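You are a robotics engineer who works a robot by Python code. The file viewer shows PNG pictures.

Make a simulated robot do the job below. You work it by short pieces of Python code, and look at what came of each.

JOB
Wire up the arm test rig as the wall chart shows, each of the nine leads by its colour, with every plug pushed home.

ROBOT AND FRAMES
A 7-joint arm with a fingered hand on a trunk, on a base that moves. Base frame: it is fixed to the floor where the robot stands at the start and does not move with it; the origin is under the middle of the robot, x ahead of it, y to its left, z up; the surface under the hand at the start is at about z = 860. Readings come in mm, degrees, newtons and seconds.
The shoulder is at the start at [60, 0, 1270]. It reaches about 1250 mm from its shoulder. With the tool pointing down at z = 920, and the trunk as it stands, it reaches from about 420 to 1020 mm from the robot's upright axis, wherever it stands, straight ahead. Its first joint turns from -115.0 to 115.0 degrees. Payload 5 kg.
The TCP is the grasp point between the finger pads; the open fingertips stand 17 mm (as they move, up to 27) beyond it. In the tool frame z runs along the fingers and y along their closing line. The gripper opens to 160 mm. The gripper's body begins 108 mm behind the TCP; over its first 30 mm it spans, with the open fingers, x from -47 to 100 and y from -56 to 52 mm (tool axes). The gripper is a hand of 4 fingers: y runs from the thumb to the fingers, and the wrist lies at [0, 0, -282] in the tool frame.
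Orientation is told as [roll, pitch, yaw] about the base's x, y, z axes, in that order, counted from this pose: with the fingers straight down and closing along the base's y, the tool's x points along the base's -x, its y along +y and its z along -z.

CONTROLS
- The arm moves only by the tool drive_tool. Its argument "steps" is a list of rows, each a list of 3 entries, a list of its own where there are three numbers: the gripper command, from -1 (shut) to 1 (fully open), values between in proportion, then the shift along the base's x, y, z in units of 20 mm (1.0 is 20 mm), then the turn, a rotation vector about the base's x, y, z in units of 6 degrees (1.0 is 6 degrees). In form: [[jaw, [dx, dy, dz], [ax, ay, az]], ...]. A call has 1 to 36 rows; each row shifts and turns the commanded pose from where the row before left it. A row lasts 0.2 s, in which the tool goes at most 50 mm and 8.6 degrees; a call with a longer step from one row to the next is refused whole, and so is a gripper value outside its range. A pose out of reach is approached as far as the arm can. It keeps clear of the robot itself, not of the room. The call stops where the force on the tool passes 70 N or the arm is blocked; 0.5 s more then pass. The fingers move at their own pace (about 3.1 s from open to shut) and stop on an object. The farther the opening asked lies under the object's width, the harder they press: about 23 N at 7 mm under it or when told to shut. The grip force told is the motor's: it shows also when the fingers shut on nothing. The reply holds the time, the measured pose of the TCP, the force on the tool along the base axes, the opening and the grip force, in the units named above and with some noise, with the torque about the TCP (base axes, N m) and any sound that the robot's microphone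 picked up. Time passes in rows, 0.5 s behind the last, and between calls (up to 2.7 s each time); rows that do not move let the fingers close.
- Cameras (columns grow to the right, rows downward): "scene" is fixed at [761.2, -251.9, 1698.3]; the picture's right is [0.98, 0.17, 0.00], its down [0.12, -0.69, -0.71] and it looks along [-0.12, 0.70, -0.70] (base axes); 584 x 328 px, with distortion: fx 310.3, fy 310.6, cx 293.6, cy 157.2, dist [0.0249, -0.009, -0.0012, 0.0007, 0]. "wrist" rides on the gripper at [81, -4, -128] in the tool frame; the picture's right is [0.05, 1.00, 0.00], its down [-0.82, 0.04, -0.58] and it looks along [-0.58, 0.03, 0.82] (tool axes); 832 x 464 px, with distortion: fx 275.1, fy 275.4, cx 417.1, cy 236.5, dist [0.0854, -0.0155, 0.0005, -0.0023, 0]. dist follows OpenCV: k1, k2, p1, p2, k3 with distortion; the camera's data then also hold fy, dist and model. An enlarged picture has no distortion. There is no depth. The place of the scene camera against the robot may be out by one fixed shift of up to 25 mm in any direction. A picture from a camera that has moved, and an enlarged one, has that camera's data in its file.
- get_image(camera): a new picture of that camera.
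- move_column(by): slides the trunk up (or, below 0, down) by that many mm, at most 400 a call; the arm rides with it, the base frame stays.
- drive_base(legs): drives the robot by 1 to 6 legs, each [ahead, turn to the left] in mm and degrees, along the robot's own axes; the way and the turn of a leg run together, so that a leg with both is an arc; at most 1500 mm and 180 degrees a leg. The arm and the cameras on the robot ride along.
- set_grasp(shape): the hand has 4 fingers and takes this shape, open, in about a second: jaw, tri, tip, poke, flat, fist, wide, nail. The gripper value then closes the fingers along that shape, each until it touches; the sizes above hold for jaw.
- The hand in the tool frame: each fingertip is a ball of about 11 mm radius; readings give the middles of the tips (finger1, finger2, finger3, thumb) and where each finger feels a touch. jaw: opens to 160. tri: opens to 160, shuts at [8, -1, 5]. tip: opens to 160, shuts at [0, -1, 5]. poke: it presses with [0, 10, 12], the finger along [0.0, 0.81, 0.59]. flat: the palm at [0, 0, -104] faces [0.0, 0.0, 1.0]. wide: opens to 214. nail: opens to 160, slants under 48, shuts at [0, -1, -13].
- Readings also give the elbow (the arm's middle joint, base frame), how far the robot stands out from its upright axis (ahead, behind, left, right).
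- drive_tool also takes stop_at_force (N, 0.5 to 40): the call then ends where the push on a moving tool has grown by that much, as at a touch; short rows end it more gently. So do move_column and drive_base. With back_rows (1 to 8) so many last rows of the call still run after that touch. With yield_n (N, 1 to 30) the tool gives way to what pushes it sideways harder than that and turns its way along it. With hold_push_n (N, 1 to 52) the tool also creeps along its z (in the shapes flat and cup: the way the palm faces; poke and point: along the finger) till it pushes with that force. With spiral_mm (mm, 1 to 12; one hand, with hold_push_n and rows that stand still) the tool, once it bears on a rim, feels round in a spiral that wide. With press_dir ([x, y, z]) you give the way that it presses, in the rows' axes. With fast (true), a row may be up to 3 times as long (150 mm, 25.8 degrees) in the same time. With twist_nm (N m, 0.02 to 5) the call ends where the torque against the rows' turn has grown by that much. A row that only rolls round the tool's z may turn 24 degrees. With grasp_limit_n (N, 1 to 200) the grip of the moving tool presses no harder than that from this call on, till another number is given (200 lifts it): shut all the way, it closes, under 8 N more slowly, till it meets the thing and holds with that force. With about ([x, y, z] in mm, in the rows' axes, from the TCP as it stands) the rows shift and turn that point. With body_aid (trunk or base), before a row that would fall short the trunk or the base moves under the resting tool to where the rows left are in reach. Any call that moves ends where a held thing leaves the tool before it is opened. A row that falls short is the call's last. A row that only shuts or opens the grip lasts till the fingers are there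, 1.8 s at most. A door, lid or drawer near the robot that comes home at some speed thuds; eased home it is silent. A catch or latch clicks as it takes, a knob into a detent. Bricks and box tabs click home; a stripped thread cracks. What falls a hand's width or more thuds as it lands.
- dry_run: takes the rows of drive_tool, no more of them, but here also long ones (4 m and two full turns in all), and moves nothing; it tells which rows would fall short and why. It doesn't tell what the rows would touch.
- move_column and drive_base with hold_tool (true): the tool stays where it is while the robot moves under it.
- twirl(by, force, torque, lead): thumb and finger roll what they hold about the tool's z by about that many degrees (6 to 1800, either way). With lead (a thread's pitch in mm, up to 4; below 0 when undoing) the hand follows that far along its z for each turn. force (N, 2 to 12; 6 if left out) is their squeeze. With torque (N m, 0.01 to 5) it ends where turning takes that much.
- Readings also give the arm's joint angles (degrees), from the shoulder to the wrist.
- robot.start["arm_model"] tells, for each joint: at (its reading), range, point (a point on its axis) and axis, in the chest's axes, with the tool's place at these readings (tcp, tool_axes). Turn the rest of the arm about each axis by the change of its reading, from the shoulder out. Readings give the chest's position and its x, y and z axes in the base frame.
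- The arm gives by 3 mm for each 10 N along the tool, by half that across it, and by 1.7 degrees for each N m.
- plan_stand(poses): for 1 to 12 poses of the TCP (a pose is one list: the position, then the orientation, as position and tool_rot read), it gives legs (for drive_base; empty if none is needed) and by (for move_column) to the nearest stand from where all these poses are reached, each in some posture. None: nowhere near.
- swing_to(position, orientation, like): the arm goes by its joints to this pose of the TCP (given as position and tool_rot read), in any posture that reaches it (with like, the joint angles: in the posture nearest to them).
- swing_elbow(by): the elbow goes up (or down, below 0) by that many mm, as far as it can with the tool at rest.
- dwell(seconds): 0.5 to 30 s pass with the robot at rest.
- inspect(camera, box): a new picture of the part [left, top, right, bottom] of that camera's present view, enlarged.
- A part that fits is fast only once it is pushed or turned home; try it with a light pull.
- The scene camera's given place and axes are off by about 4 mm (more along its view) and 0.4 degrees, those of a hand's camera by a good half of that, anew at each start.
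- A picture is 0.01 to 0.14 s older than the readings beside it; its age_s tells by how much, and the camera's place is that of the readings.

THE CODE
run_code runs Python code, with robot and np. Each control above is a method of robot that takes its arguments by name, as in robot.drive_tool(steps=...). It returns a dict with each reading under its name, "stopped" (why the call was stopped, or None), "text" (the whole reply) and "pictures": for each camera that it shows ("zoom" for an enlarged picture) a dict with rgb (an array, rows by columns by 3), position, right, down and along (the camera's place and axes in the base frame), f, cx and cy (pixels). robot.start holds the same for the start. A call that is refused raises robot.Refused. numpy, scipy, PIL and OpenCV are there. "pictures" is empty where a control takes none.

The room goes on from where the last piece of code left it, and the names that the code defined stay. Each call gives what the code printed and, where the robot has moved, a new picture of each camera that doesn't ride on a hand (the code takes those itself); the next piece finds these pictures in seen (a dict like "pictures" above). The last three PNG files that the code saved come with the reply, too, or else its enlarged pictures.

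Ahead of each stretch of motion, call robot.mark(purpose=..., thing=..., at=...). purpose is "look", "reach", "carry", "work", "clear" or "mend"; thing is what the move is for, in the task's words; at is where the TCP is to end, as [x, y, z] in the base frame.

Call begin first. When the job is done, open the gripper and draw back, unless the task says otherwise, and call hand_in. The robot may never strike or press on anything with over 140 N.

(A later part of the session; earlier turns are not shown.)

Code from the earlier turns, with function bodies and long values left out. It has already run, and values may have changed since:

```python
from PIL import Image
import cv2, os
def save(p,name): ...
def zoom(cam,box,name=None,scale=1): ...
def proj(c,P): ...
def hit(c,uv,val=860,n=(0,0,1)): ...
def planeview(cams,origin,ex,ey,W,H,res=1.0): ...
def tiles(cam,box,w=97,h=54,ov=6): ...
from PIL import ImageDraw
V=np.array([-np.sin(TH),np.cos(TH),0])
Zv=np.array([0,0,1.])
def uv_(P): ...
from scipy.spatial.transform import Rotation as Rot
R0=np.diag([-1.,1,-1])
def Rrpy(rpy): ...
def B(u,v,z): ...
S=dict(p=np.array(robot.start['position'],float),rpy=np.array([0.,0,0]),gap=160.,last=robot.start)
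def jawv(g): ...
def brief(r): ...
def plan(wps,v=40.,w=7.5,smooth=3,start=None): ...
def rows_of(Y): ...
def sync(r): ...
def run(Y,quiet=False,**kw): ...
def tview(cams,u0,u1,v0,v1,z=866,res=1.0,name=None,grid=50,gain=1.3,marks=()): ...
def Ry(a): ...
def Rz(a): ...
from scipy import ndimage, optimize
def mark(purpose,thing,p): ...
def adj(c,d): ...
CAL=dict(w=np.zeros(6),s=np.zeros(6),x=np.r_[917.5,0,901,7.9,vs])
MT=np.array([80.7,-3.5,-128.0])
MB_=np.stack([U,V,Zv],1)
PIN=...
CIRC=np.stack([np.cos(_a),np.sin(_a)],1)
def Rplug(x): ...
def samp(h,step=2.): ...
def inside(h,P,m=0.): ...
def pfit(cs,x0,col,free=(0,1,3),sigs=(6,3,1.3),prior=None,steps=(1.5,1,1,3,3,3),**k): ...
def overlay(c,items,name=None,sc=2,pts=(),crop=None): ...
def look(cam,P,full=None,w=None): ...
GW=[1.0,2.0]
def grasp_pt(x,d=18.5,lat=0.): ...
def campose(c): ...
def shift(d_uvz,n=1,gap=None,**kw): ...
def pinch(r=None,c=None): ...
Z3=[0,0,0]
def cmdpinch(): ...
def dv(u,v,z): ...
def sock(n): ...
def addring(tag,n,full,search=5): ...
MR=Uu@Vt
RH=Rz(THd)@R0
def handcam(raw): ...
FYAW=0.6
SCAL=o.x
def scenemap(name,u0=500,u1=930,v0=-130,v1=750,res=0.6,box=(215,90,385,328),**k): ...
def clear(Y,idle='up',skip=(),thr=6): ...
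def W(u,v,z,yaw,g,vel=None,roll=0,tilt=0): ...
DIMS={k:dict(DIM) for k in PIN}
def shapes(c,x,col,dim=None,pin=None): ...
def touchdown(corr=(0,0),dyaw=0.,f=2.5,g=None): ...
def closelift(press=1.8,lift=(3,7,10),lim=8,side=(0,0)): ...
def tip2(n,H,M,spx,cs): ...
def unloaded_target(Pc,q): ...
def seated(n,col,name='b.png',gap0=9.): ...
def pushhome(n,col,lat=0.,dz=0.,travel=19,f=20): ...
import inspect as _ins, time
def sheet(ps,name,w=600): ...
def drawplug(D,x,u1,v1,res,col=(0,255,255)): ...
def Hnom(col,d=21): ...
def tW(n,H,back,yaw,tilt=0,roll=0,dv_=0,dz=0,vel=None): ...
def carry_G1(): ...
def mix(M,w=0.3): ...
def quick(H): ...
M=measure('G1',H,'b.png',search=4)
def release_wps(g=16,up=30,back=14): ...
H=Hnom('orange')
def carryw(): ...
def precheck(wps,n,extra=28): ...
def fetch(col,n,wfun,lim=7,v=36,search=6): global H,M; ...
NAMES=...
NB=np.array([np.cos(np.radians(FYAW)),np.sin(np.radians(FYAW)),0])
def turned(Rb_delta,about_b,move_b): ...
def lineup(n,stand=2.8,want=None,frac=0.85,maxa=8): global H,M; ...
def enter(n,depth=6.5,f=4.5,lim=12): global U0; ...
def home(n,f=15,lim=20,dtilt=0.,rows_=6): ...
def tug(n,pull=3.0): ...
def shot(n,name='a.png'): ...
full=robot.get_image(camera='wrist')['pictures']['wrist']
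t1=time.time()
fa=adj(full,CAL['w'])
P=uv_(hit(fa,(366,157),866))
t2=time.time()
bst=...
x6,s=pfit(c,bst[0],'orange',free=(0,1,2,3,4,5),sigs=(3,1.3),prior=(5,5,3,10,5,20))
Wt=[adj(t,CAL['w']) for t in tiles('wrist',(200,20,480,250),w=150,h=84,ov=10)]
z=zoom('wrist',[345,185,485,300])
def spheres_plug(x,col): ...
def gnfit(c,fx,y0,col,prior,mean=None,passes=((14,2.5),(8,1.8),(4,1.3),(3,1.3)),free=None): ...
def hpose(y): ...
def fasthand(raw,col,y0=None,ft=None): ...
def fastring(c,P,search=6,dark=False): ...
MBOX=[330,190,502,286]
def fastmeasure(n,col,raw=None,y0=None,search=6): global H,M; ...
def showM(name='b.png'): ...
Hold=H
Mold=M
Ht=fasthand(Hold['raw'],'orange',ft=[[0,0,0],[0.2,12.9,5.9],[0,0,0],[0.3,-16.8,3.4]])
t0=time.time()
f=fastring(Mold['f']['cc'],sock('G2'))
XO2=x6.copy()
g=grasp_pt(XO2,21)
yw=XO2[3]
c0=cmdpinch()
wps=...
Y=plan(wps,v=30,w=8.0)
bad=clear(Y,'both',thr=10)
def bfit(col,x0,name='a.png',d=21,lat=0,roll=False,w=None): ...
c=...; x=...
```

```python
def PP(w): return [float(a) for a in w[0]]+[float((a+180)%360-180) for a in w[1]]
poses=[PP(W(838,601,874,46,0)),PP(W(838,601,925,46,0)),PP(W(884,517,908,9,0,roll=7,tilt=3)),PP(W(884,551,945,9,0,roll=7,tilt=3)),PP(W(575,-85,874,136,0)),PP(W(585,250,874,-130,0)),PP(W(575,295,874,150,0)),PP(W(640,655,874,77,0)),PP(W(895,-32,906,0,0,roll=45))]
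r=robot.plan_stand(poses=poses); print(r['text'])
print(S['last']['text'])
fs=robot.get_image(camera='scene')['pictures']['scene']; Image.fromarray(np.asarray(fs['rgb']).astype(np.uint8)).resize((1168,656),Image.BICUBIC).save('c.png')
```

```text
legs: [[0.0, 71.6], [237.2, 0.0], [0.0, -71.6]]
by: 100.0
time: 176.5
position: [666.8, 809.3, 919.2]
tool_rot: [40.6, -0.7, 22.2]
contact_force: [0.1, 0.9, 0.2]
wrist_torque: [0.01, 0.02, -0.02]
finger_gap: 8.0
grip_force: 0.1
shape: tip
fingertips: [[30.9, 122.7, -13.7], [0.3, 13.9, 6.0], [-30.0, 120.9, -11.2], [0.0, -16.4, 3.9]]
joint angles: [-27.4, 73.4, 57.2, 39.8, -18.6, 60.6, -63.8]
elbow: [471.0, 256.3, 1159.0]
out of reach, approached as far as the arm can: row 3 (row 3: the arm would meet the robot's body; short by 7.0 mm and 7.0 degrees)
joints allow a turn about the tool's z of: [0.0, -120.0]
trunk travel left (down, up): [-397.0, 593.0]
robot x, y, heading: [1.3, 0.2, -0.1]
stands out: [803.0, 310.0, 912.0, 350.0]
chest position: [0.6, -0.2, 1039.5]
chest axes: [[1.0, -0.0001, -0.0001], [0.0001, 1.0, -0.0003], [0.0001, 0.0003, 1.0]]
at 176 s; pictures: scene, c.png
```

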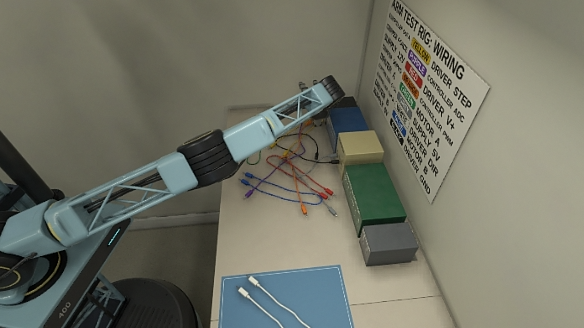

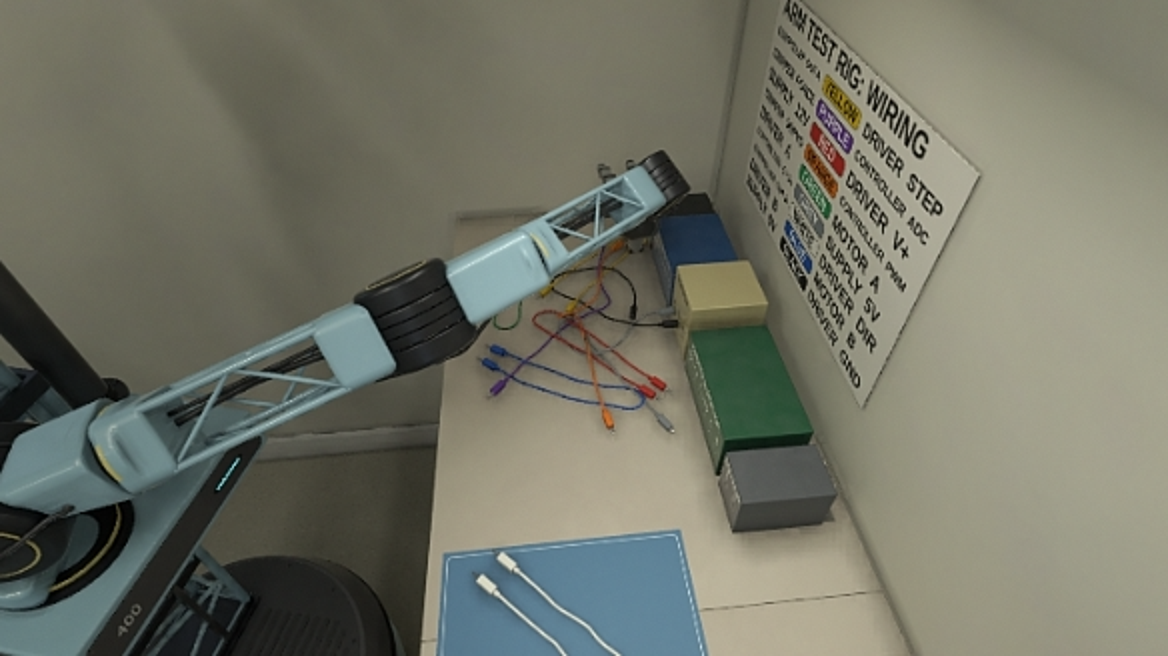

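```python
fa=adj(fs,SCAL)
for nm,px,zz in (('chest corner',(129,213),1000),('chest corner',(129,213),900),('base rim',(195,318),250),('base rim',(195,318),100),('base rim',(175,288),250),('base rim',(150,279),250),('base rim',(125,279),250)):
    P=hit(fa,px,zz); print(nm,P.round(0),'r',np.hypot(*P[:2]).round(0),'bench',uv_(P).round(0))
am=robot.start['arm_model']; print({k:v for k,v in am.items()} if isinstance(am,dict) else am)
```

```text
chest corner [ 250.  169. 1000.] r 302.0 bench [ 286.   97. 1000.]
chest corner [174. 228. 900.] r 287.0 bench [228. 174. 900.]
base rim [261. 155. 250.] r 304.0 bench [293.  81. 250.]
base rim [207. 197. 100.] r 286.0 bench [252. 135. 100.]
base rim [118. 262. 250.] r 288.0 bench [183. 222. 250.]
base rim [-18. 283. 250.] r 283.0 bench [ 57. 277. 250.]
base rim [-134.  263.  250.] r 296.0 bench [-60. 290. 250.]
{'at': [18.69, 20.63, 20.52, 112.63, -9.43, 48.32, -83.09], 'range': [[-112.0, 112.0], [-18.0, 155.0], [-147.0, 147.0], [2.0, 147.0], [-164.0, 164.0], [-115.0, 115.0], [-172.0, 172.0]], 'point': [[59.9, -0.1, -99.9], [59.9, -0.1, 0.1], [109.9, -17.0, 140.2], [267.2, -54.2, 453.0], [405.6, -44.5, 386.9], [637.9, -16.1, 178.6], [638.0, -16.0, 108.6]], 'axis': [[0.0001, 0.0001, -1.0], [0.3204, 0.9473, 0.0001], [0.3337, -0.1129, 0.9359], [-0.0107, 0.9923, 0.1235], [0.7417, 0.0907, -0.6646], [-0.1204, 0.9927, 0.0012], [0.0003, 0.0012, -1.0]], 'slides': [False, False, False, False, False, False, False], 'tcp': [638.0, -15.7, -103.1], 'tool_axes': [[-1.0, -0.0001, -0.0003], [-0.0001, 1.0, 0.0012], [0.0003, 0.0012, -1.0]]}
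at 176 s; pictures: none, as the robot has not moved
```

```python
mark('reach','a stand nearer the left end of the rig, for the orange plug',S['p'])
r=robot.drive_base(legs=[[30,40],[95,0]],hold_tool=True); S['last']=r; brief(r); print([l for l in r['text'].split('\n') if l.startswith(('robot x','stands','elbow','chest p'))])
sync(r)
full=robot.get_image(camera='wrist')['pictures']['wrist']; save(full,'c.png')
for n in ('G2','PWM'):
    f=addring('g',n,full,search=8); o=uv_(f['cc']['position']); Q=f['P']
    print('   sock',sock(n).round(1),'by height',(o+(Q-o)*(900.23-o[2])/(Q[2]-o[2])).round(1),'by ring',(o+(Q-o)*7.69/f['R']).round(1))
x,off,dy,c=bfit('orange',x,roll=True,w=200)
```

```text
stopped: None | uvz [856.1 603.  918.2] | time=184.0 position=[666.6, 807.5, 918.2] tool_rot=[40.6, -0.6, 22.1] contact_force=[-0.3, -0.5, -0.3] wrist_torque=[0.02, 0.03, 0.01] finger_gap=8.3 grip_force=0.2 fingertips=[[30.0, 124.7, -15.5], [0.1, 15.0, 5.6], [-31.1, 125.3, -15.4], [0.0, -16.4, 3.9]] joint angles=[26.5, 62.7, 56.7, 70.4, -14.0, 45.8, -63.0]
   > cut short: leg 2
['elbow: [545.1, 230.6, 1248.0]', 'robot x, y, heading: [67.7, 44.0, 40.5]', 'stands out: [1017.0, 310.0, 370.0, 350.0]', 'chest position: [68.4, 44.6, 1039.9]']
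g G2 [911.31 615.17 899.5 ] R 7.748 score 109.5
   sock [911.3 614.  900.2] by height [910.5 614.5 900.2] by ring [910.4 614.4 900.3]
g PWM [911.93 557.16 899.65] R 7.684 score 43.4
   sock [911.9 556.  900.2] by height [911.2 556.9 900.2] by ring [912.  557.2 899.6]
bench fit orange [ 8.523e+02  6.138e+02  8.653e+02  4.510e+01 -3.000e-01  3.650e+01] good 0.91 off [-18.1  -6.9] = ahead/left [-17.7   8. ] dyaw 38.1 pinch [855.6 605.9 914.3]
at 184 s; pictures: scene, c.png, a.png
```

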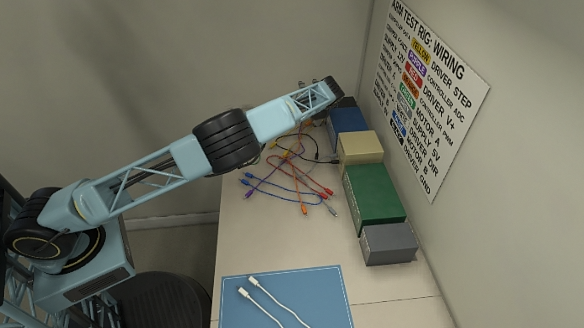

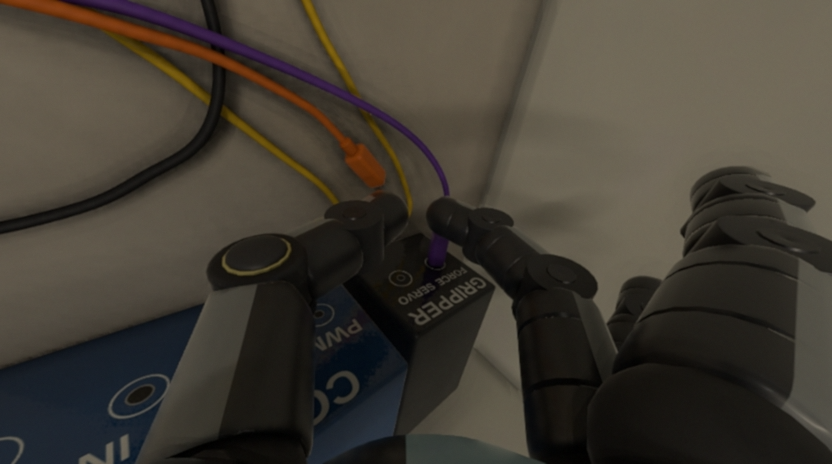

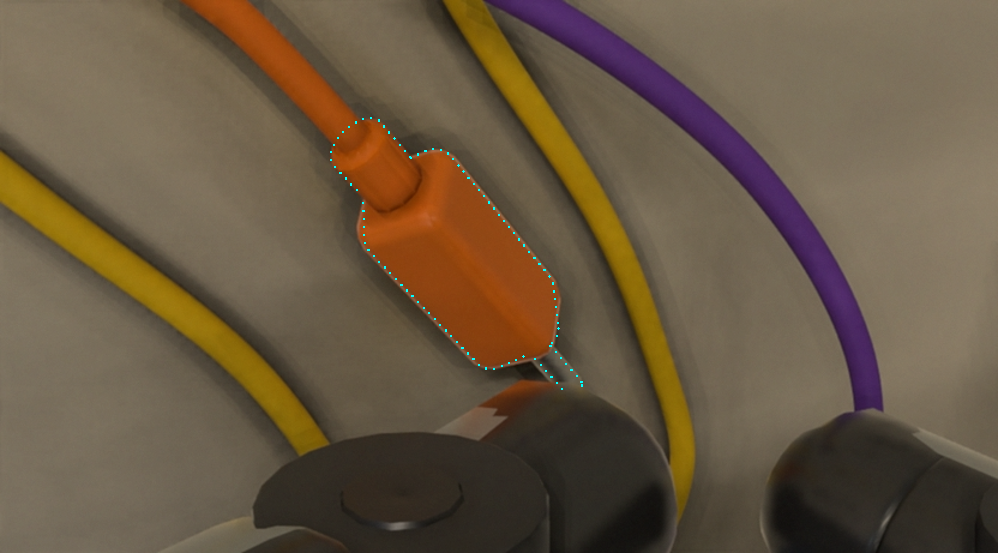

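```python
print(robot.plan_stand(poses=poses)['text'].split('\ntime')[0])
def reach_ok(Y,pre=()):
    rows=list(pre)+rows_of(Y)
    if len(rows)>36:
        Y2=Y[::2] if len(Y)%2 else np.vstack([Y[::2],Y[-1:]]); rows=list(pre)+rows_of(Y2)
    t=robot.dry_run(steps=rows)['text'].split('\nfingertips')[0]; ok=t.startswith('every row')
    if not ok: print('DRY:',t)
    return ok
def safe_go(wps,purpose,thing,idle='up',thr=3,v=40,w=8.2,skip=(),smooth=3,**kw):
    Y=plan(wps,v=v,w=w,smooth=smooth); bad=clear(Y[1:],idle,thr=thr+7,skip=skip); bad.pop('bench',None)
    if any(b[0]<thr for b in bad.values()) or not reach_ok(Y): print('NOT MOVED'); return None
    mark(purpose,thing,wps[-1][0]); return run(Y,**kw)
XO2=x.copy(); g=grasp_pt(XO2,21); yw=XO2[3]; c0=cmdpinch(); S['gap']=8.
wps=[W(g[0]+4,g[1],918,32,16,roll=18),W(g[0],g[1],906,yw,16),W(g[0],g[1],890,yw,16,12)]
r=safe_go(wps,'mend','the dropped orange plug','both',v=30,w=8)
if r: x,off,dy,c=bfit('orange',XO2,roll=True,w=200)
```

```text
legs: [[0.0, 45.0], [212.1, 0.0], [0.0, -45.0]]
by: 0.0
clear: {} of 11
stopped: None | uvz [836.5 599.8 895.2] | time=186.5 position=[648.6, 799.3, 895.2] tool_rot=[0.2, 0.2, 60.3] contact_force=[-0.4, 0.0, 0.3] wrist_torque=[0.03, 0.04, -0.03] finger_gap=15.0 grip_force=0.1 fingertips=[[30.0, 124.7, -15.5], [-0.3, 16.7, 6.2], [-31.1, 125.3, -15.4], [0.2, -20.6, 4.0]] joint angles=[3.4, 62.4, 42.0, 50.6, -37.1, 77.7, -81.4]
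   > joints allow a turn about the tool's z of: [280.0, -100.0]
   err [-1.1  0.6  0.3] rows 11
bench fit orange [8.542e+02 6.120e+02 8.656e+02 4.350e+01 1.000e-01 5.280e+01] good 0.92 off [ 0.6 -2.2] = ahead/left [-1.1 -2. ] dyaw -1.5 pinch [838.4 599.8 890.2]
at 186 s; pictures: scene, a.png
```

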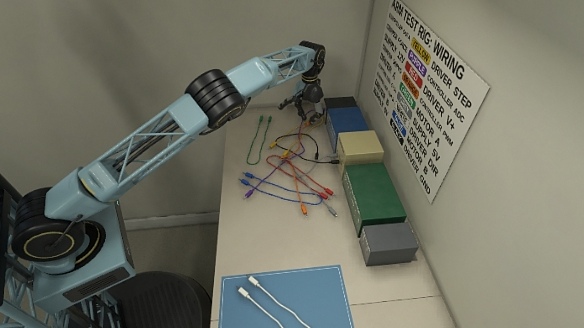

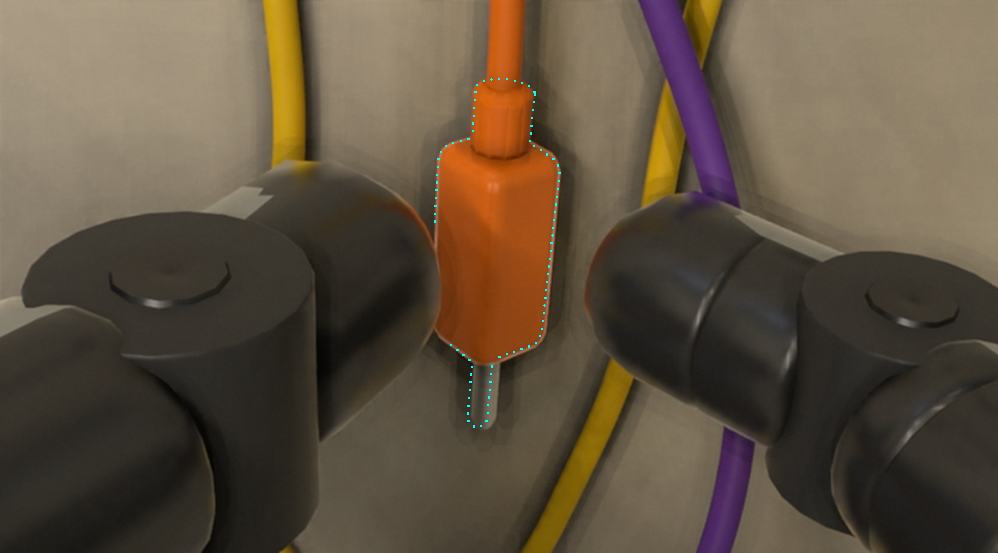

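```python
o=(Rz(x[3])@np.array([-1.1,-1.6,0]))[:2]
r=touchdown(o,-1.5,f=2.0); print('pinch',pinch().round(1))
x,off,dy,c=bfit('orange',x,'b.png',roll=True,w=200)
if pinch(c=c)[2]<877:
    L=Rz(x[3])@np.array([0,1,0.])
    r=shift(-L*7.5+[0,0,0.2],n=3)
    x0=x.copy(); x0[:3]-=L*5
    x,off,dy,c=bfit('orange',x0,'a.png',roll=True,w=200)
```

```text
stopped: stopped in row 5: the force on the tool changed by as much as was asked; the commanded pose now lies on the row's line, as far along as the tool got | uvz [837.7 596.9 882.1] | time=188.1 position=[650.5, 796.8, 882.1] tool_rot=[0.3, 0.1, 59.3] contact_force=[0.8, 0.1, 1.2] wrist_torque=[0.02, 0.07, 0.0] finger_gap=15.8 grip_force=0.0 fingertips=[[30.0, 124.7, -15.5], [-0.3, 16.7, 6.2], [-31.1, 125.3, -15.4], [0.2, -20.6, 4.0]] joint angles=[3.7, 62.7, 41.5, 51.8, -37.0, 76.2, -80.3]
   > joints allow a turn about the tool's z of: [280.0, -100.0]
   > stopped in row 5: the force on the tool changed by as much as was asked; the commanded pose now lies on the row's line, as far along as the tool got
   err [0. 0. 0.] rows 5
pinch [837.7 596.9 877.2]
bench fit orange [8.530e+02 6.131e+02 8.658e+02 4.430e+01 3.000e-01 5.470e+01] good 0.92 off [0.5 1. ] = ahead/left [1.1 0.4] dyaw 0.4 pinch [837.5 597.5 877.4]
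at 188 s; pictures: scene, b.png
```

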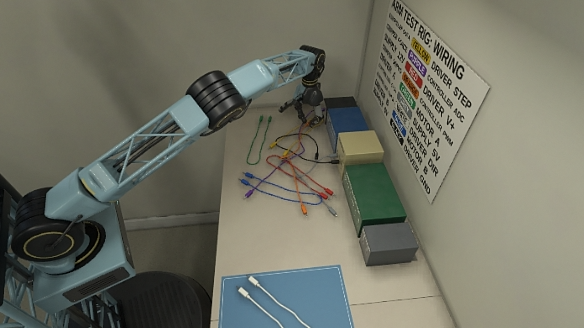

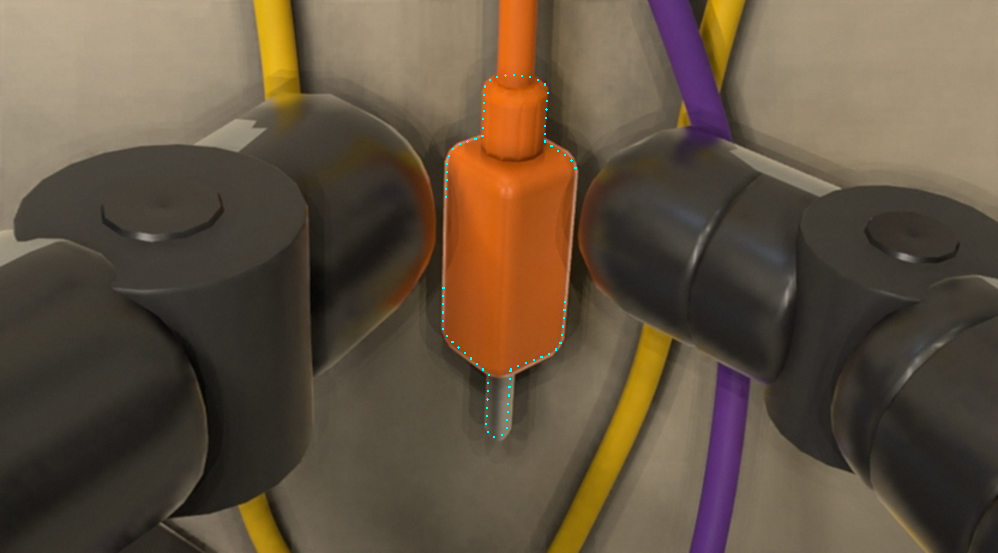

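```python
L=Rz(x[3])@np.array([0,1,0.]); F=Rz(x[3])@np.array([1,0,0.]); p=S['p'].copy(); q=S['rpy'].copy()
Y=np.array([np.r_[p,q,16]]+[np.r_[p+B(*(L*a+F*0.6+[0,0,-b])),q,g_] for a,b,g_ in((1.8,0.6,16),(3.2,2.2,16),(5.5,3.0,16),(7.5,3.0,16),(9,3.0,16))])
r=run(Y)
x0=x.copy(); x0[:3]+=L*5
x,off,dy,c=bfit('orange',x0,'a.png',roll=True,w=200)
```

```text
stopped: None | uvz [832.  603.9 880.9] | time=189.6 position=[643.2, 802.0, 880.9] tool_rot=[0.3, 0.0, 59.3] contact_force=[3.5, -0.9, 2.5] wrist_torque=[0.01, 0.03, -0.05] finger_gap=14.5 grip_force=0.0 fingertips=[[30.0, 124.7, -15.5], [-0.1, 15.6, 6.7], [-31.1, 125.3, -15.4], [0.2, -20.6, 4.0]] joint angles=[3.2, 62.7, 41.3, 51.9, -37.0, 76.0, -79.7]
   > joints allow a turn about the tool's z of: [280.0, -100.0]
   err [0.2 0.1 1.8] rows 5
bench fit orange [8.510e+02 6.155e+02 8.660e+02 4.420e+01 2.000e-01 5.270e+01] good 0.95 off [ 2.  -1.5] = ahead/left [ 0.4 -2.5] dyaw 0.1 pinch [833.9 602.4 875.5]
at 190 s; pictures: scene, a.png
```

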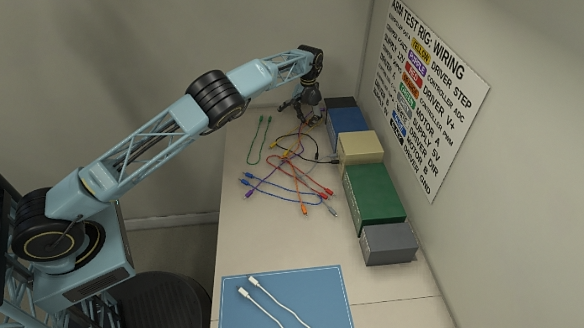

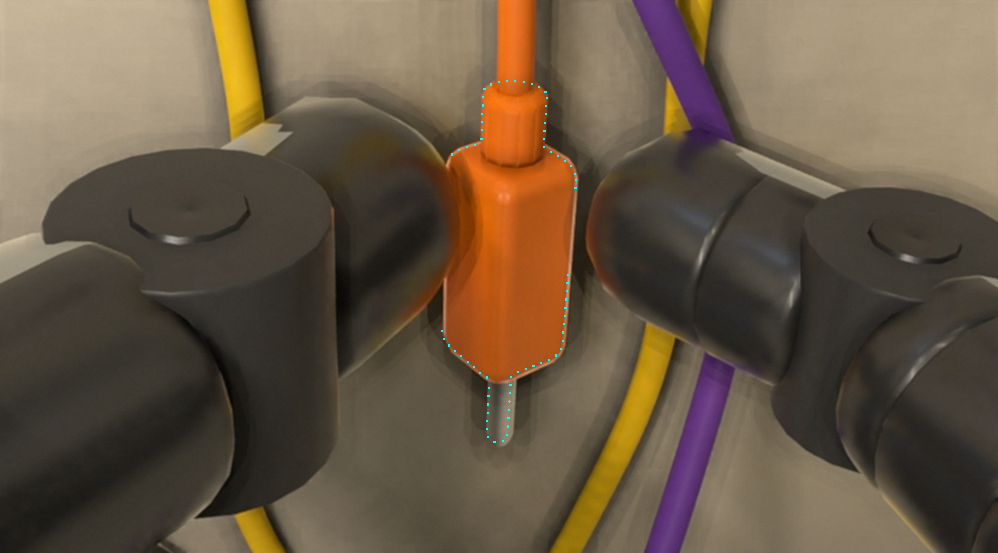

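```python
L=Rz(x[3])@np.array([0,1,0.]); p=S['p'].copy(); q=S['rpy'].copy(); dz=881.8-874.2
Y=np.array([np.r_[p,q,16]]+[np.r_[p+B(*(L*a+[0,0,b])),q,g_] for a,b,g_ in((-1,4,18),(-4,dz,20),(-8,dz,20),(-11.5,dz,20),(-15,dz,20),(-18,dz,20),(-18.5,dz,20),(-13,dz+1,19),(-9.5,dz+1,18))])
mark('mend','the dropped orange plug, tip it flat',Y[-1][:3]); r=run(Y)
x0=x.copy(); x0[:3]-=L*6; x0[5]=0
x,off,dy,c=bfit('orange',x0,'a.png',roll=True,w=200)
```

```text
stopped: None | uvz [839.  596.7 886.6] | time=191.8 position=[651.8, 796.9, 886.6] tool_rot=[0.2, 0.1, 59.3] contact_force=[0.9, 0.0, -0.6] wrist_torque=[-0.01, 0.02, 0.0] finger_gap=17.0 grip_force=0.0 fingertips=[[30.0, 124.7, -15.5], [0.2, 20.2, 6.7], [-31.1, 125.3, -15.4], [0.4, -21.8, 4.0]] joint angles=[3.5, 62.4, 41.1, 51.3, -36.6, 76.6, -80.6]
   > joints allow a turn about the tool's z of: [280.0, -100.0]
   err [ 0.6 -0.1 -1.1] rows 9
bench fit orange [ 8.508e+02  6.101e+02  8.654e+02  4.290e+01 -3.000e-01  5.510e+01] good 0.98 off [-3.3 -0.6] = ahead/left [-2.8  1.8] dyaw -1.1 pinch [838.7 596.5 880.7]
at 192 s; pictures: scene, a.png
```

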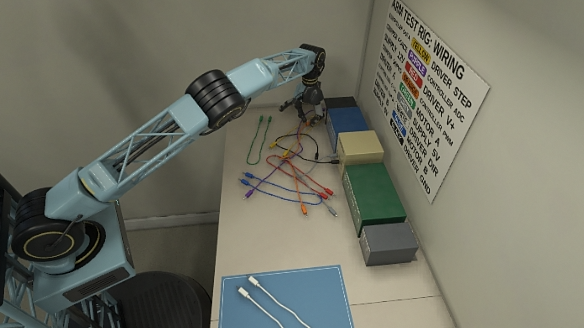

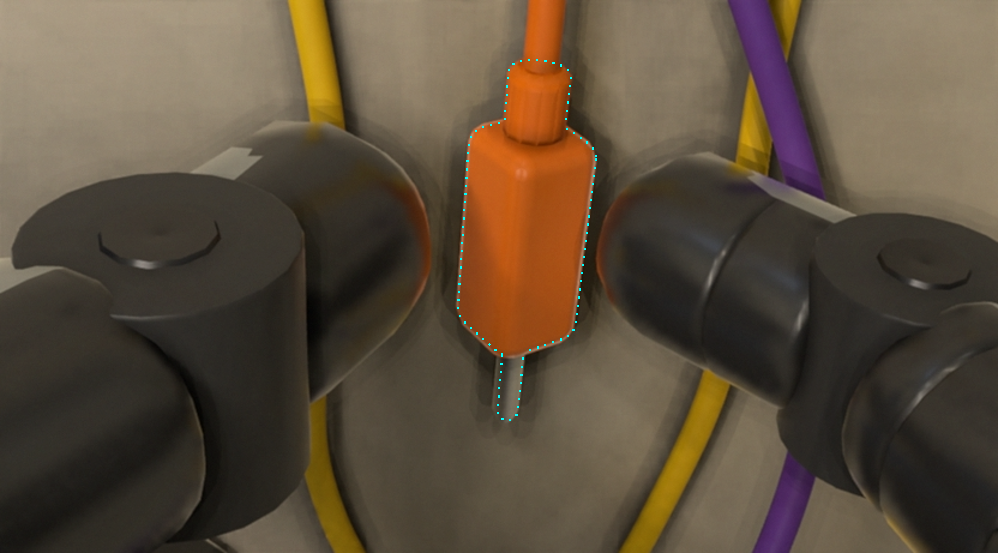

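```python
L=Rz(x[3])@np.array([0,1,0.]); p=S['p'].copy(); q=S['rpy']+[0,0,-1]
# thumb centre (y=-14 at gap 4) to stand 6 mm right of the ridge (1.5 right of the axis)
o=np.r_[off,0]+L*6.5
pa=p+B(*(o*0.5+[0,0,5])); pb=p+B(*(o+[0,0,7.5])); pc=pb+B(0,0,-9)
mark('mend','the dropped orange plug, roll it flat',pc)
r=run(np.array([np.r_[p,S['rpy'],18],np.r_[pa,q,18],np.r_[pb,q,11],np.r_[pb,q,4]]),quiet=True)
r=run(plan([(pc,q,4,1.3)],smooth=1),stop_at_force=2.0); print('pinch',pinch().round(1))
x,off,dy,c=bfit('orange',x,'a.png',roll=True,w=200)
```

```text
stopped: stopped in row 6: the force on the tool changed by as much as was asked; the commanded pose now lies on the row's line, as far along as the tool got | uvz [828.4 602.2 890.8] | time=195.7 position=[640.1, 799.4, 890.8] tool_rot=[0.1, 0.2, 58.1] contact_force=[0.8, -0.1, 3.2] wrist_torque=[-0.06, 0.02, -0.02] finger_gap=3.2 grip_force=0.1 fingertips=[[30.9, 125.0, -14.9], [0.1, 12.5, 5.8], [-29.9, 124.4, -15.4], [0.4, -14.7, 3.8]] joint angles=[3.1, 61.7, 40.9, 52.3, -36.2, 76.3, -78.6]
   > touch: [-, -, -, [0.1, -7.4, 13.1]]
   > joints allow a turn about the tool's z of: [270.0, -100.0]
   > stopped in row 6: the force on the tool changed by as much as was asked; the commanded pose now lies on the row's line, as far along as the tool got
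   err [0. 0. 0.] rows 7
pinch [828.3 602.2 885.9]
bench fit orange [8.503e+02 6.109e+02 8.663e+02 4.100e+01 1.000e-01 5.470e+01] good 0.98 off [ 4.4 -5.3] = ahead/left [-0.1 -6.9] dyaw -1.8 pinch [830.  602.3 885. ]
at 196 s; pictures: scene, a.png
```

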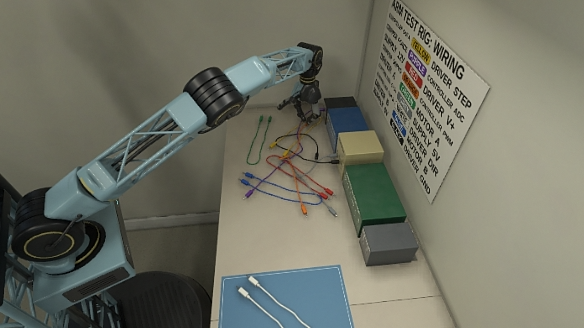

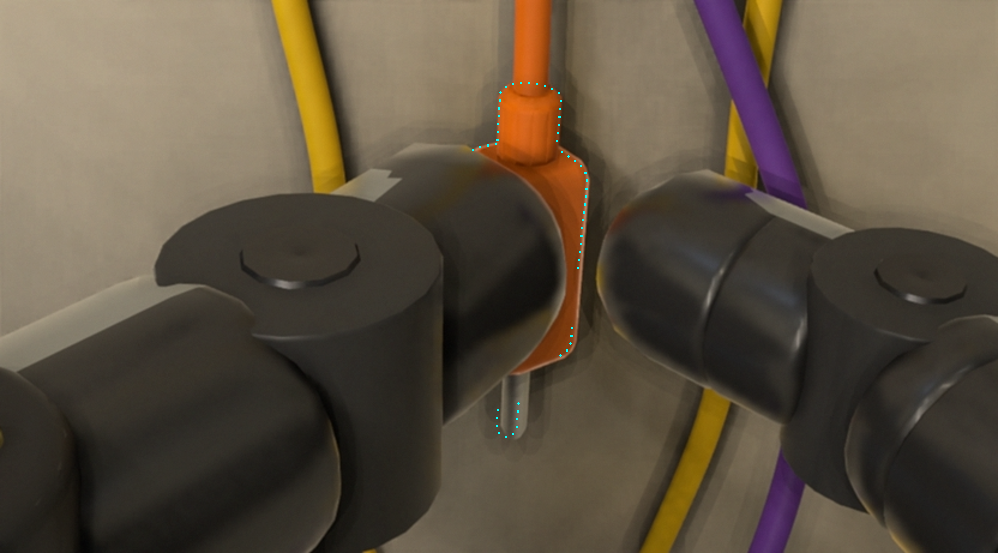

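```python
L=Rz(x[3])@np.array([0,1,0.]); p=S['p'].copy(); q=S['rpy'].copy()
Y=np.array([np.r_[p+B(*(-L*17*np.sin(t)+[0,0,-17*(1-np.cos(t))-0.5*min(1,t*3)])),q,4] for t in np.radians([0,10,20,30,39,46])])
r=run(Y)
x0=x.copy(); x0[:3]-=L*6; x0[5]=0
x,off,dy,c=bfit('orange',x0,'a.png',roll=True,w=200)
```

```text
stopped: None | uvz [836.6 593.8 883.9] | time=197.2 position=[650.3, 793.5, 883.9] tool_rot=[0.2, 0.0, 58.1] contact_force=[-0.4, 0.6, 2.9] wrist_torque=[-0.01, -0.01, 0.01] finger_gap=4.1 grip_force=0.1 fingertips=[[30.9, 125.0, -14.9], [-0.8, 12.1, 6.9], [-29.9, 124.4, -15.4], [-0.1, -15.3, 4.6]] joint angles=[3.9, 62.0, 40.7, 52.5, -36.2, 75.8, -79.4]
   > touch: [-, [0.1, 6.1, 11.8], -, [0.2, -6.2, 12.1]]
   > joints allow a turn about the tool's z of: [280.0, -100.0]
   err [ 0.   0.9 -1.2] rows 5
bench fit orange [ 8.541e+02  6.065e+02  8.656e+02  4.260e+01 -2.000e-01 -2.300e+00] good 0.98 off [-0.   0.2] = ahead/left [0.1 0.2] dyaw -0.1 pinch [838.6 592.1 880.3]
at 197 s; pictures: scene, a.png
```

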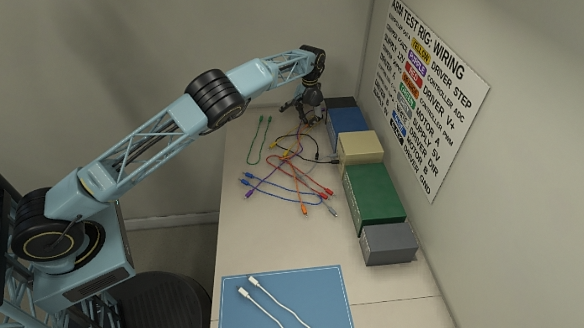

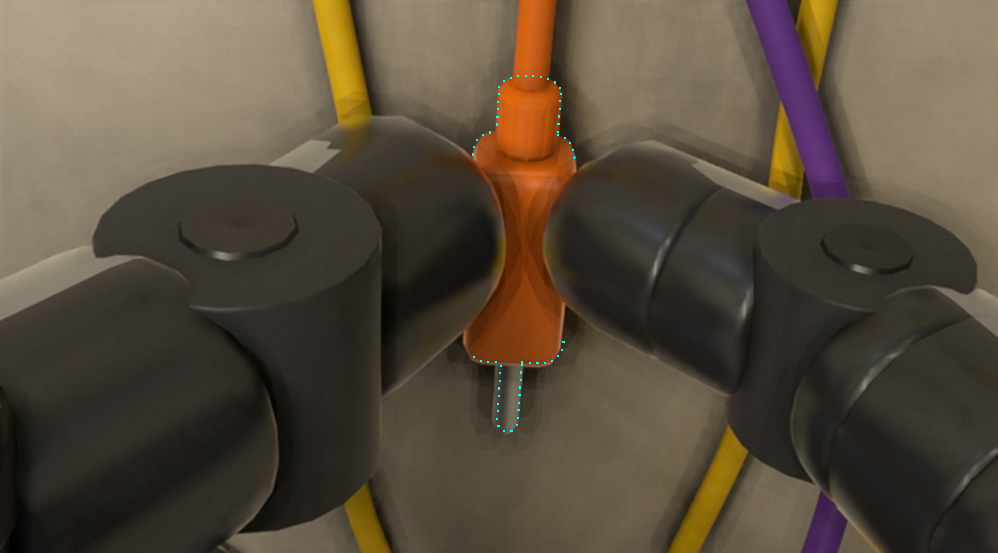

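```python
L=Rz(x[3])@np.array([0,1,0.]); p=S['p'].copy(); q=S['rpy'].copy()
Y=np.array([np.r_[p+B(*(L*a+[0,0,-b])),q,g_] for a,b,g_ in((0,0,4),(3,0,4),(6,0.3,4),(6.5,2.2,4),(6.5,4.2,9.5),(6.5,4.8,9.5))])
r=run(Y)
x0=x.copy(); x0[:3]+=L*6
x,off,dy,c=bfit('orange',x0,'a.png',roll=True,w=200)
```

```text
stopped: None | uvz [834.5 597.6 879.4] | time=198.7 position=[647.2, 796.6, 879.4] tool_rot=[0.2, 0.0, 58.1] contact_force=[0.2, 1.5, 0.1] wrist_torque=[-0.04, 0.01, 0.02] finger_gap=11.4 grip_force=0.0 fingertips=[[30.9, 125.0, -14.9], [-0.1, 15.7, 5.6], [-29.9, 124.4, -15.4], [0.4, -19.2, 3.5]] joint angles=[3.5, 62.1, 40.5, 52.9, -36.2, 75.3, -78.9]
   > touch: [-, -, -, [-2.6, -11.9, 10.1]]
   > joints allow a turn about the tool's z of: [280.0, -100.0]
   err [ 2.4  0.5 -0.9] rows 5
bench fit orange [ 8.509e+02  6.113e+02  8.649e+02  4.360e+01 -5.000e-01 -3.300e+00] good 0.92 off [ 0.8 -0.3] = ahead/left [ 0.4 -0.8] dyaw 0.8 pinch [834.9 597.2 874.5]
at 199 s; pictures: scene, a.png
```

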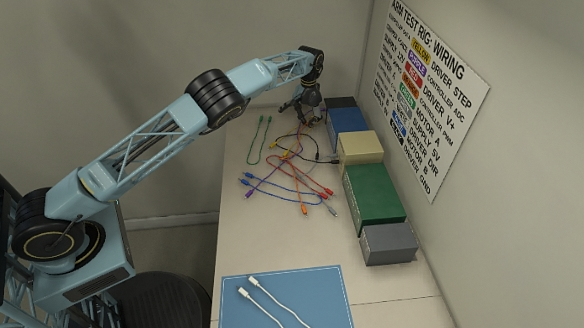

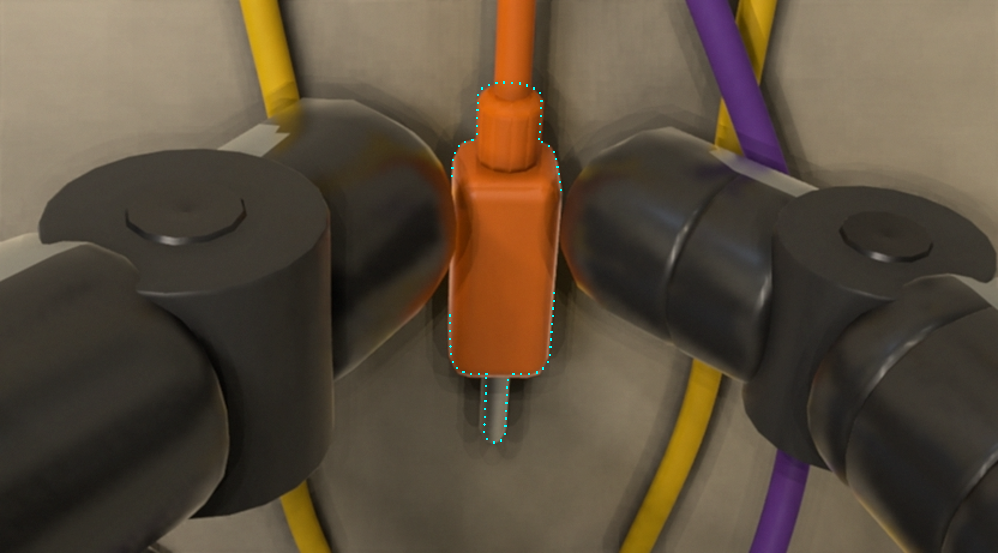

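```python
LIM=4.5
def closelift(press=1.8,lift=(3,7,10),lim=LIM):
    g=S['gap']; n=2 if g<13 else 3
    rows=[[jawv(g),dv(0,0,-press),Z3],[jawv(min(g,12.5)),Z3,Z3]]+[[-1,Z3,Z3]]*n+[[-1,dv(0,0,h),Z3] for h in lift]
    r=robot.drive_tool(steps=rows,grasp_limit_n=lim); S['last']=r; S['gap']=0.; sync(r)
    print('lifted: t',r['time'],'stopped',r['stopped'],'gap',r['finger_gap'],'grip',r['grip_force'],r['fingertips'],[l for l in r['text'].split('\n') if l.startswith('touch')]); return r
def corr_wp(stand,want=None,frac=0.85,maxa=8):
    e=mix(M); want=NB if want is None else want
    k=np.cross(M['ax'],want); a=np.degrees(np.arcsin(np.linalg.norm(k))); a2=min(a*frac,maxa) if a>1.5 else 0
    Rd=Rot.from_rotvec(k/np.linalg.norm(k)*a2,degrees=True).as_matrix()
    return turned(Rd,MB_.T@Rrpy(S['rpy'])@R0.T@H['tip'],[e[0]-stand,e[1],e[2]])
def enter(n,depth=6.5,f=4.5,lim=9,want=None,turn=True):
    global U0
    e=mix(M); col=H['col']; r=S['last']; stand=min(2.3,e[0]-0.3)
    pa,q=corr_wp(stand,want,maxa=8 if turn else 0); pb=pa+B(*(NB*(stand+depth))); U0=uv_(r['position'])[0]+e[0]+uv_(pa-S['p'])[0]-(e[0]-stand)
    mark('work',f'{col} plug into {NAMES[n]}',pb+B(PIN[col][0]-depth,0,0))
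    r=run(plan([(pa,q,0,3.0),(pb,q,0,2.6)],w=4,smooth=1),stop_at_force=f,grasp_limit_n=lim,quiet=True)
    d=uv_(r['position'])[0]-U0; print('enter: t',r['time'],'stopped',r['stopped'] and r['stopped'][:60],'depth %.1f'%d,'force',uv_(r['contact_force']).round(1),'gap',r['finger_gap'],'heard' in r['text']); return d
def fetch(col,n,wfun,press=1.8,v=40,w=8,two=2.5,want=None):
    mark('carry',f'{col} plug to {NAMES[n]}',wfun()[-1][0])
    r=closelift(press=press)
    if r['stopped'] or r['finger_gap']<5.5: print('NO HOLD'); return False
    r=run(plan(wfun(),v=v,w=w),quiet=True); print('carried: t',r['time'],'stopped',r['stopped'],'gap',r['finger_gap'],'force',uv_(r['contact_force']).round(1),[l for l in r['text'].split('\n') if l.startswith(('touch','out of'))])
    if r['stopped'] or r['finger_gap']<4.5 or 'out of reach' in r['text']: print('CARRY ENDED'); return False
    if not fastmeasure(n,col): print('MEASURE DOUBTFUL'); return False
    e=mix(M)
    if not 2<e[0]<16 or np.hypot(e[1],e[2])>9: print('FAR OFF'); return False
    if np.hypot(e[1],e[2])>two:
        p,q=corr_wp(3.0,want); r=run(plan([(p,q,0)],v=4.5,w=4,smooth=1),quiet=True)
        if r['stopped']: brief(r); return False
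        if not fastmeasure(n,col,y0=H['y'],search=4): print('MEASURE DOUBTFUL'); return False
    return True
def plugin(col,n,wfun,f=15,**k):
    ok=fetch(col,n,wfun,**k)
    if ok and enter(n)>3.0 and S['last']['finger_gap']>4:
        if home(n,f=f): tug(n)
    try: showM('b.png')
    except Exception as e_: print(e_)
    shot(n)
H=Hnom('orange')
def carryw():
    c0=cmdpinch()
    return [W(c0[0]+2,c0[1]+1,903,36,0,15,roll=12),tW('G2',H,22,8,3,40,1,8),tW('G2',H,9,0,3,45,1.2,vel=12)]
def precheck(wps,extra=26,idle='down',thr=3):
    st=(S['p']+[0,0,18],S['rpy'],0.)
    Y=plan(wps,v=40,w=8,start=st); bad=clear(Y[1:],idle,thr=thr+7); bad.pop('bench',None)
    Y2=np.vstack([Y,np.r_[Y[-1,:3]+B(extra,0,0),Y[-1,3:]]]); print(len(Y),'rows')
    return reach_ok(Y2,[[-1,[0,0,0.9],Z3]]) and all(b[0]>thr for b in bad.values())
if precheck(carryw()): plugin('orange','G2',carryw,press=2.3,two=0)
```

```text
clear: {} of 11
12 rows
lifted: t 200.8 stopped None gap 9.9 grip 4.7 [[29.5, 104.0, 0.5], [0.1, 15.1, 6.2], [-30.5, 103.8, 0.3], [0.1, -15.9, 4.0]] ['touch: [-, [-0.1, 6.8, 6.8], -, [-0.1, -5.1, 4.8]]']
carried: t 203.8 stopped None gap 9.8 force [-0.3  0.7  0. ] ['touch: [-, [-0.4, 8.1, 7.8], -, [1.5, -5.8, 6.0]]']
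in hand: d 19.8 lat -0.40 yaw 1.2 pitch 0.6 z -13.1 roll -6.1 good 0.92 tip [ 34.1   0.3 -12.8]
ring [911.3 616.6 900.7] R 7.77 score 81 | by ring [8.   0.57 0.43] by plane [ 9.3   1.55 -0.46] | axis yaw -1.7 pitch 3.6 | 0.26s
stopped: stopped in row 2: the held thing left the tool; the commanded pose is now the measured one | uvz [867.9 606.8 907.5] | time=205.2 position=[677.0, 814.3, 907.5] tool_rot=[45.1, -1.6, 14.1] contact_force=[-0.9, -0.1, -0.4] wrist_torque=[0.04, 0.03, 0.0] finger_gap=0.0 grip_force=1.4 fingertips=[[29.9, 123.5, -14.2], [-0.1, 10.6, 6.1], [-30.2, 124.1, -14.0], [-0.1, -12.3, 4.7]] joint angles=[27.2, 61.0, 53.1, 75.6, -7.4, 34.1, -62.7]
   > joints allow a turn about the tool's z of: [280.0, 0.0]
   > stopped in row 2: the held thing left the tool; the commanded pose is now the measured one
at 205 s; pictures: scene, b.png, a.png
```

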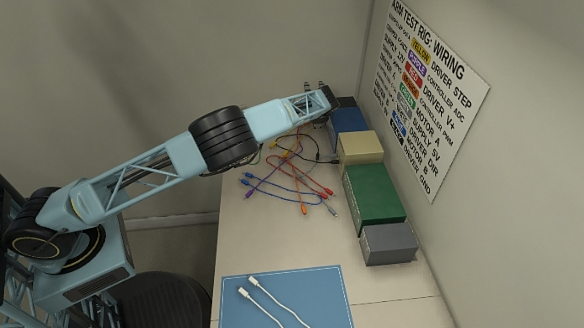

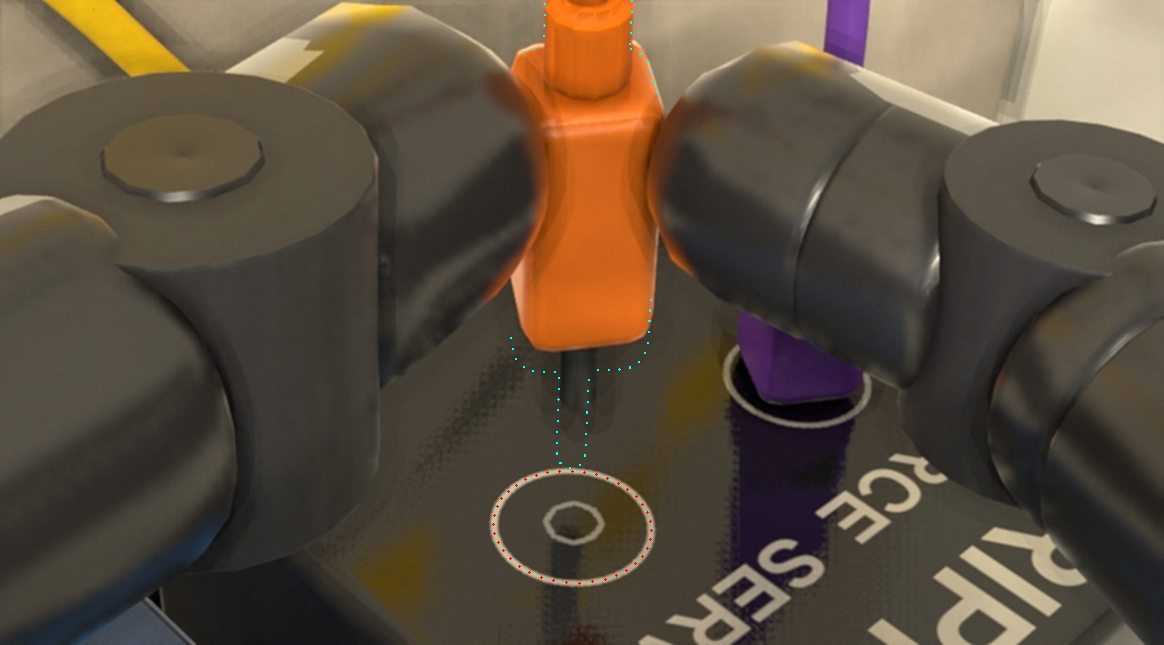

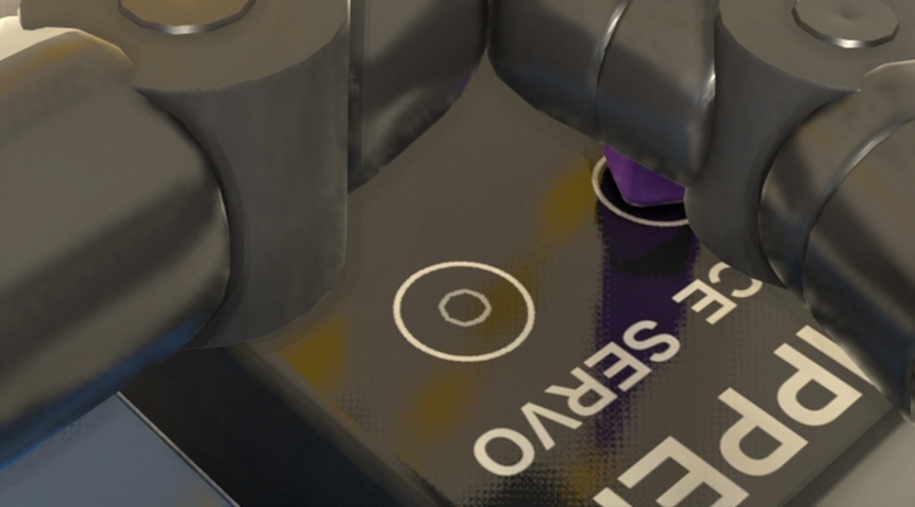

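```python
full=robot.get_image(camera='wrist'); print([l for l in full['text'].split('\n') if l.startswith(('fingertips','grip','time'))]); full=full['pictures']['wrist']; save(full,'c.png')
T=scenemap('a.png',res=0.7)
I=tview(T,640,910,280,660,866,0.33,'b.png',gain=1.5)
```

```text
[]
at 205 s; pictures: c.png, a.png, b.png
```

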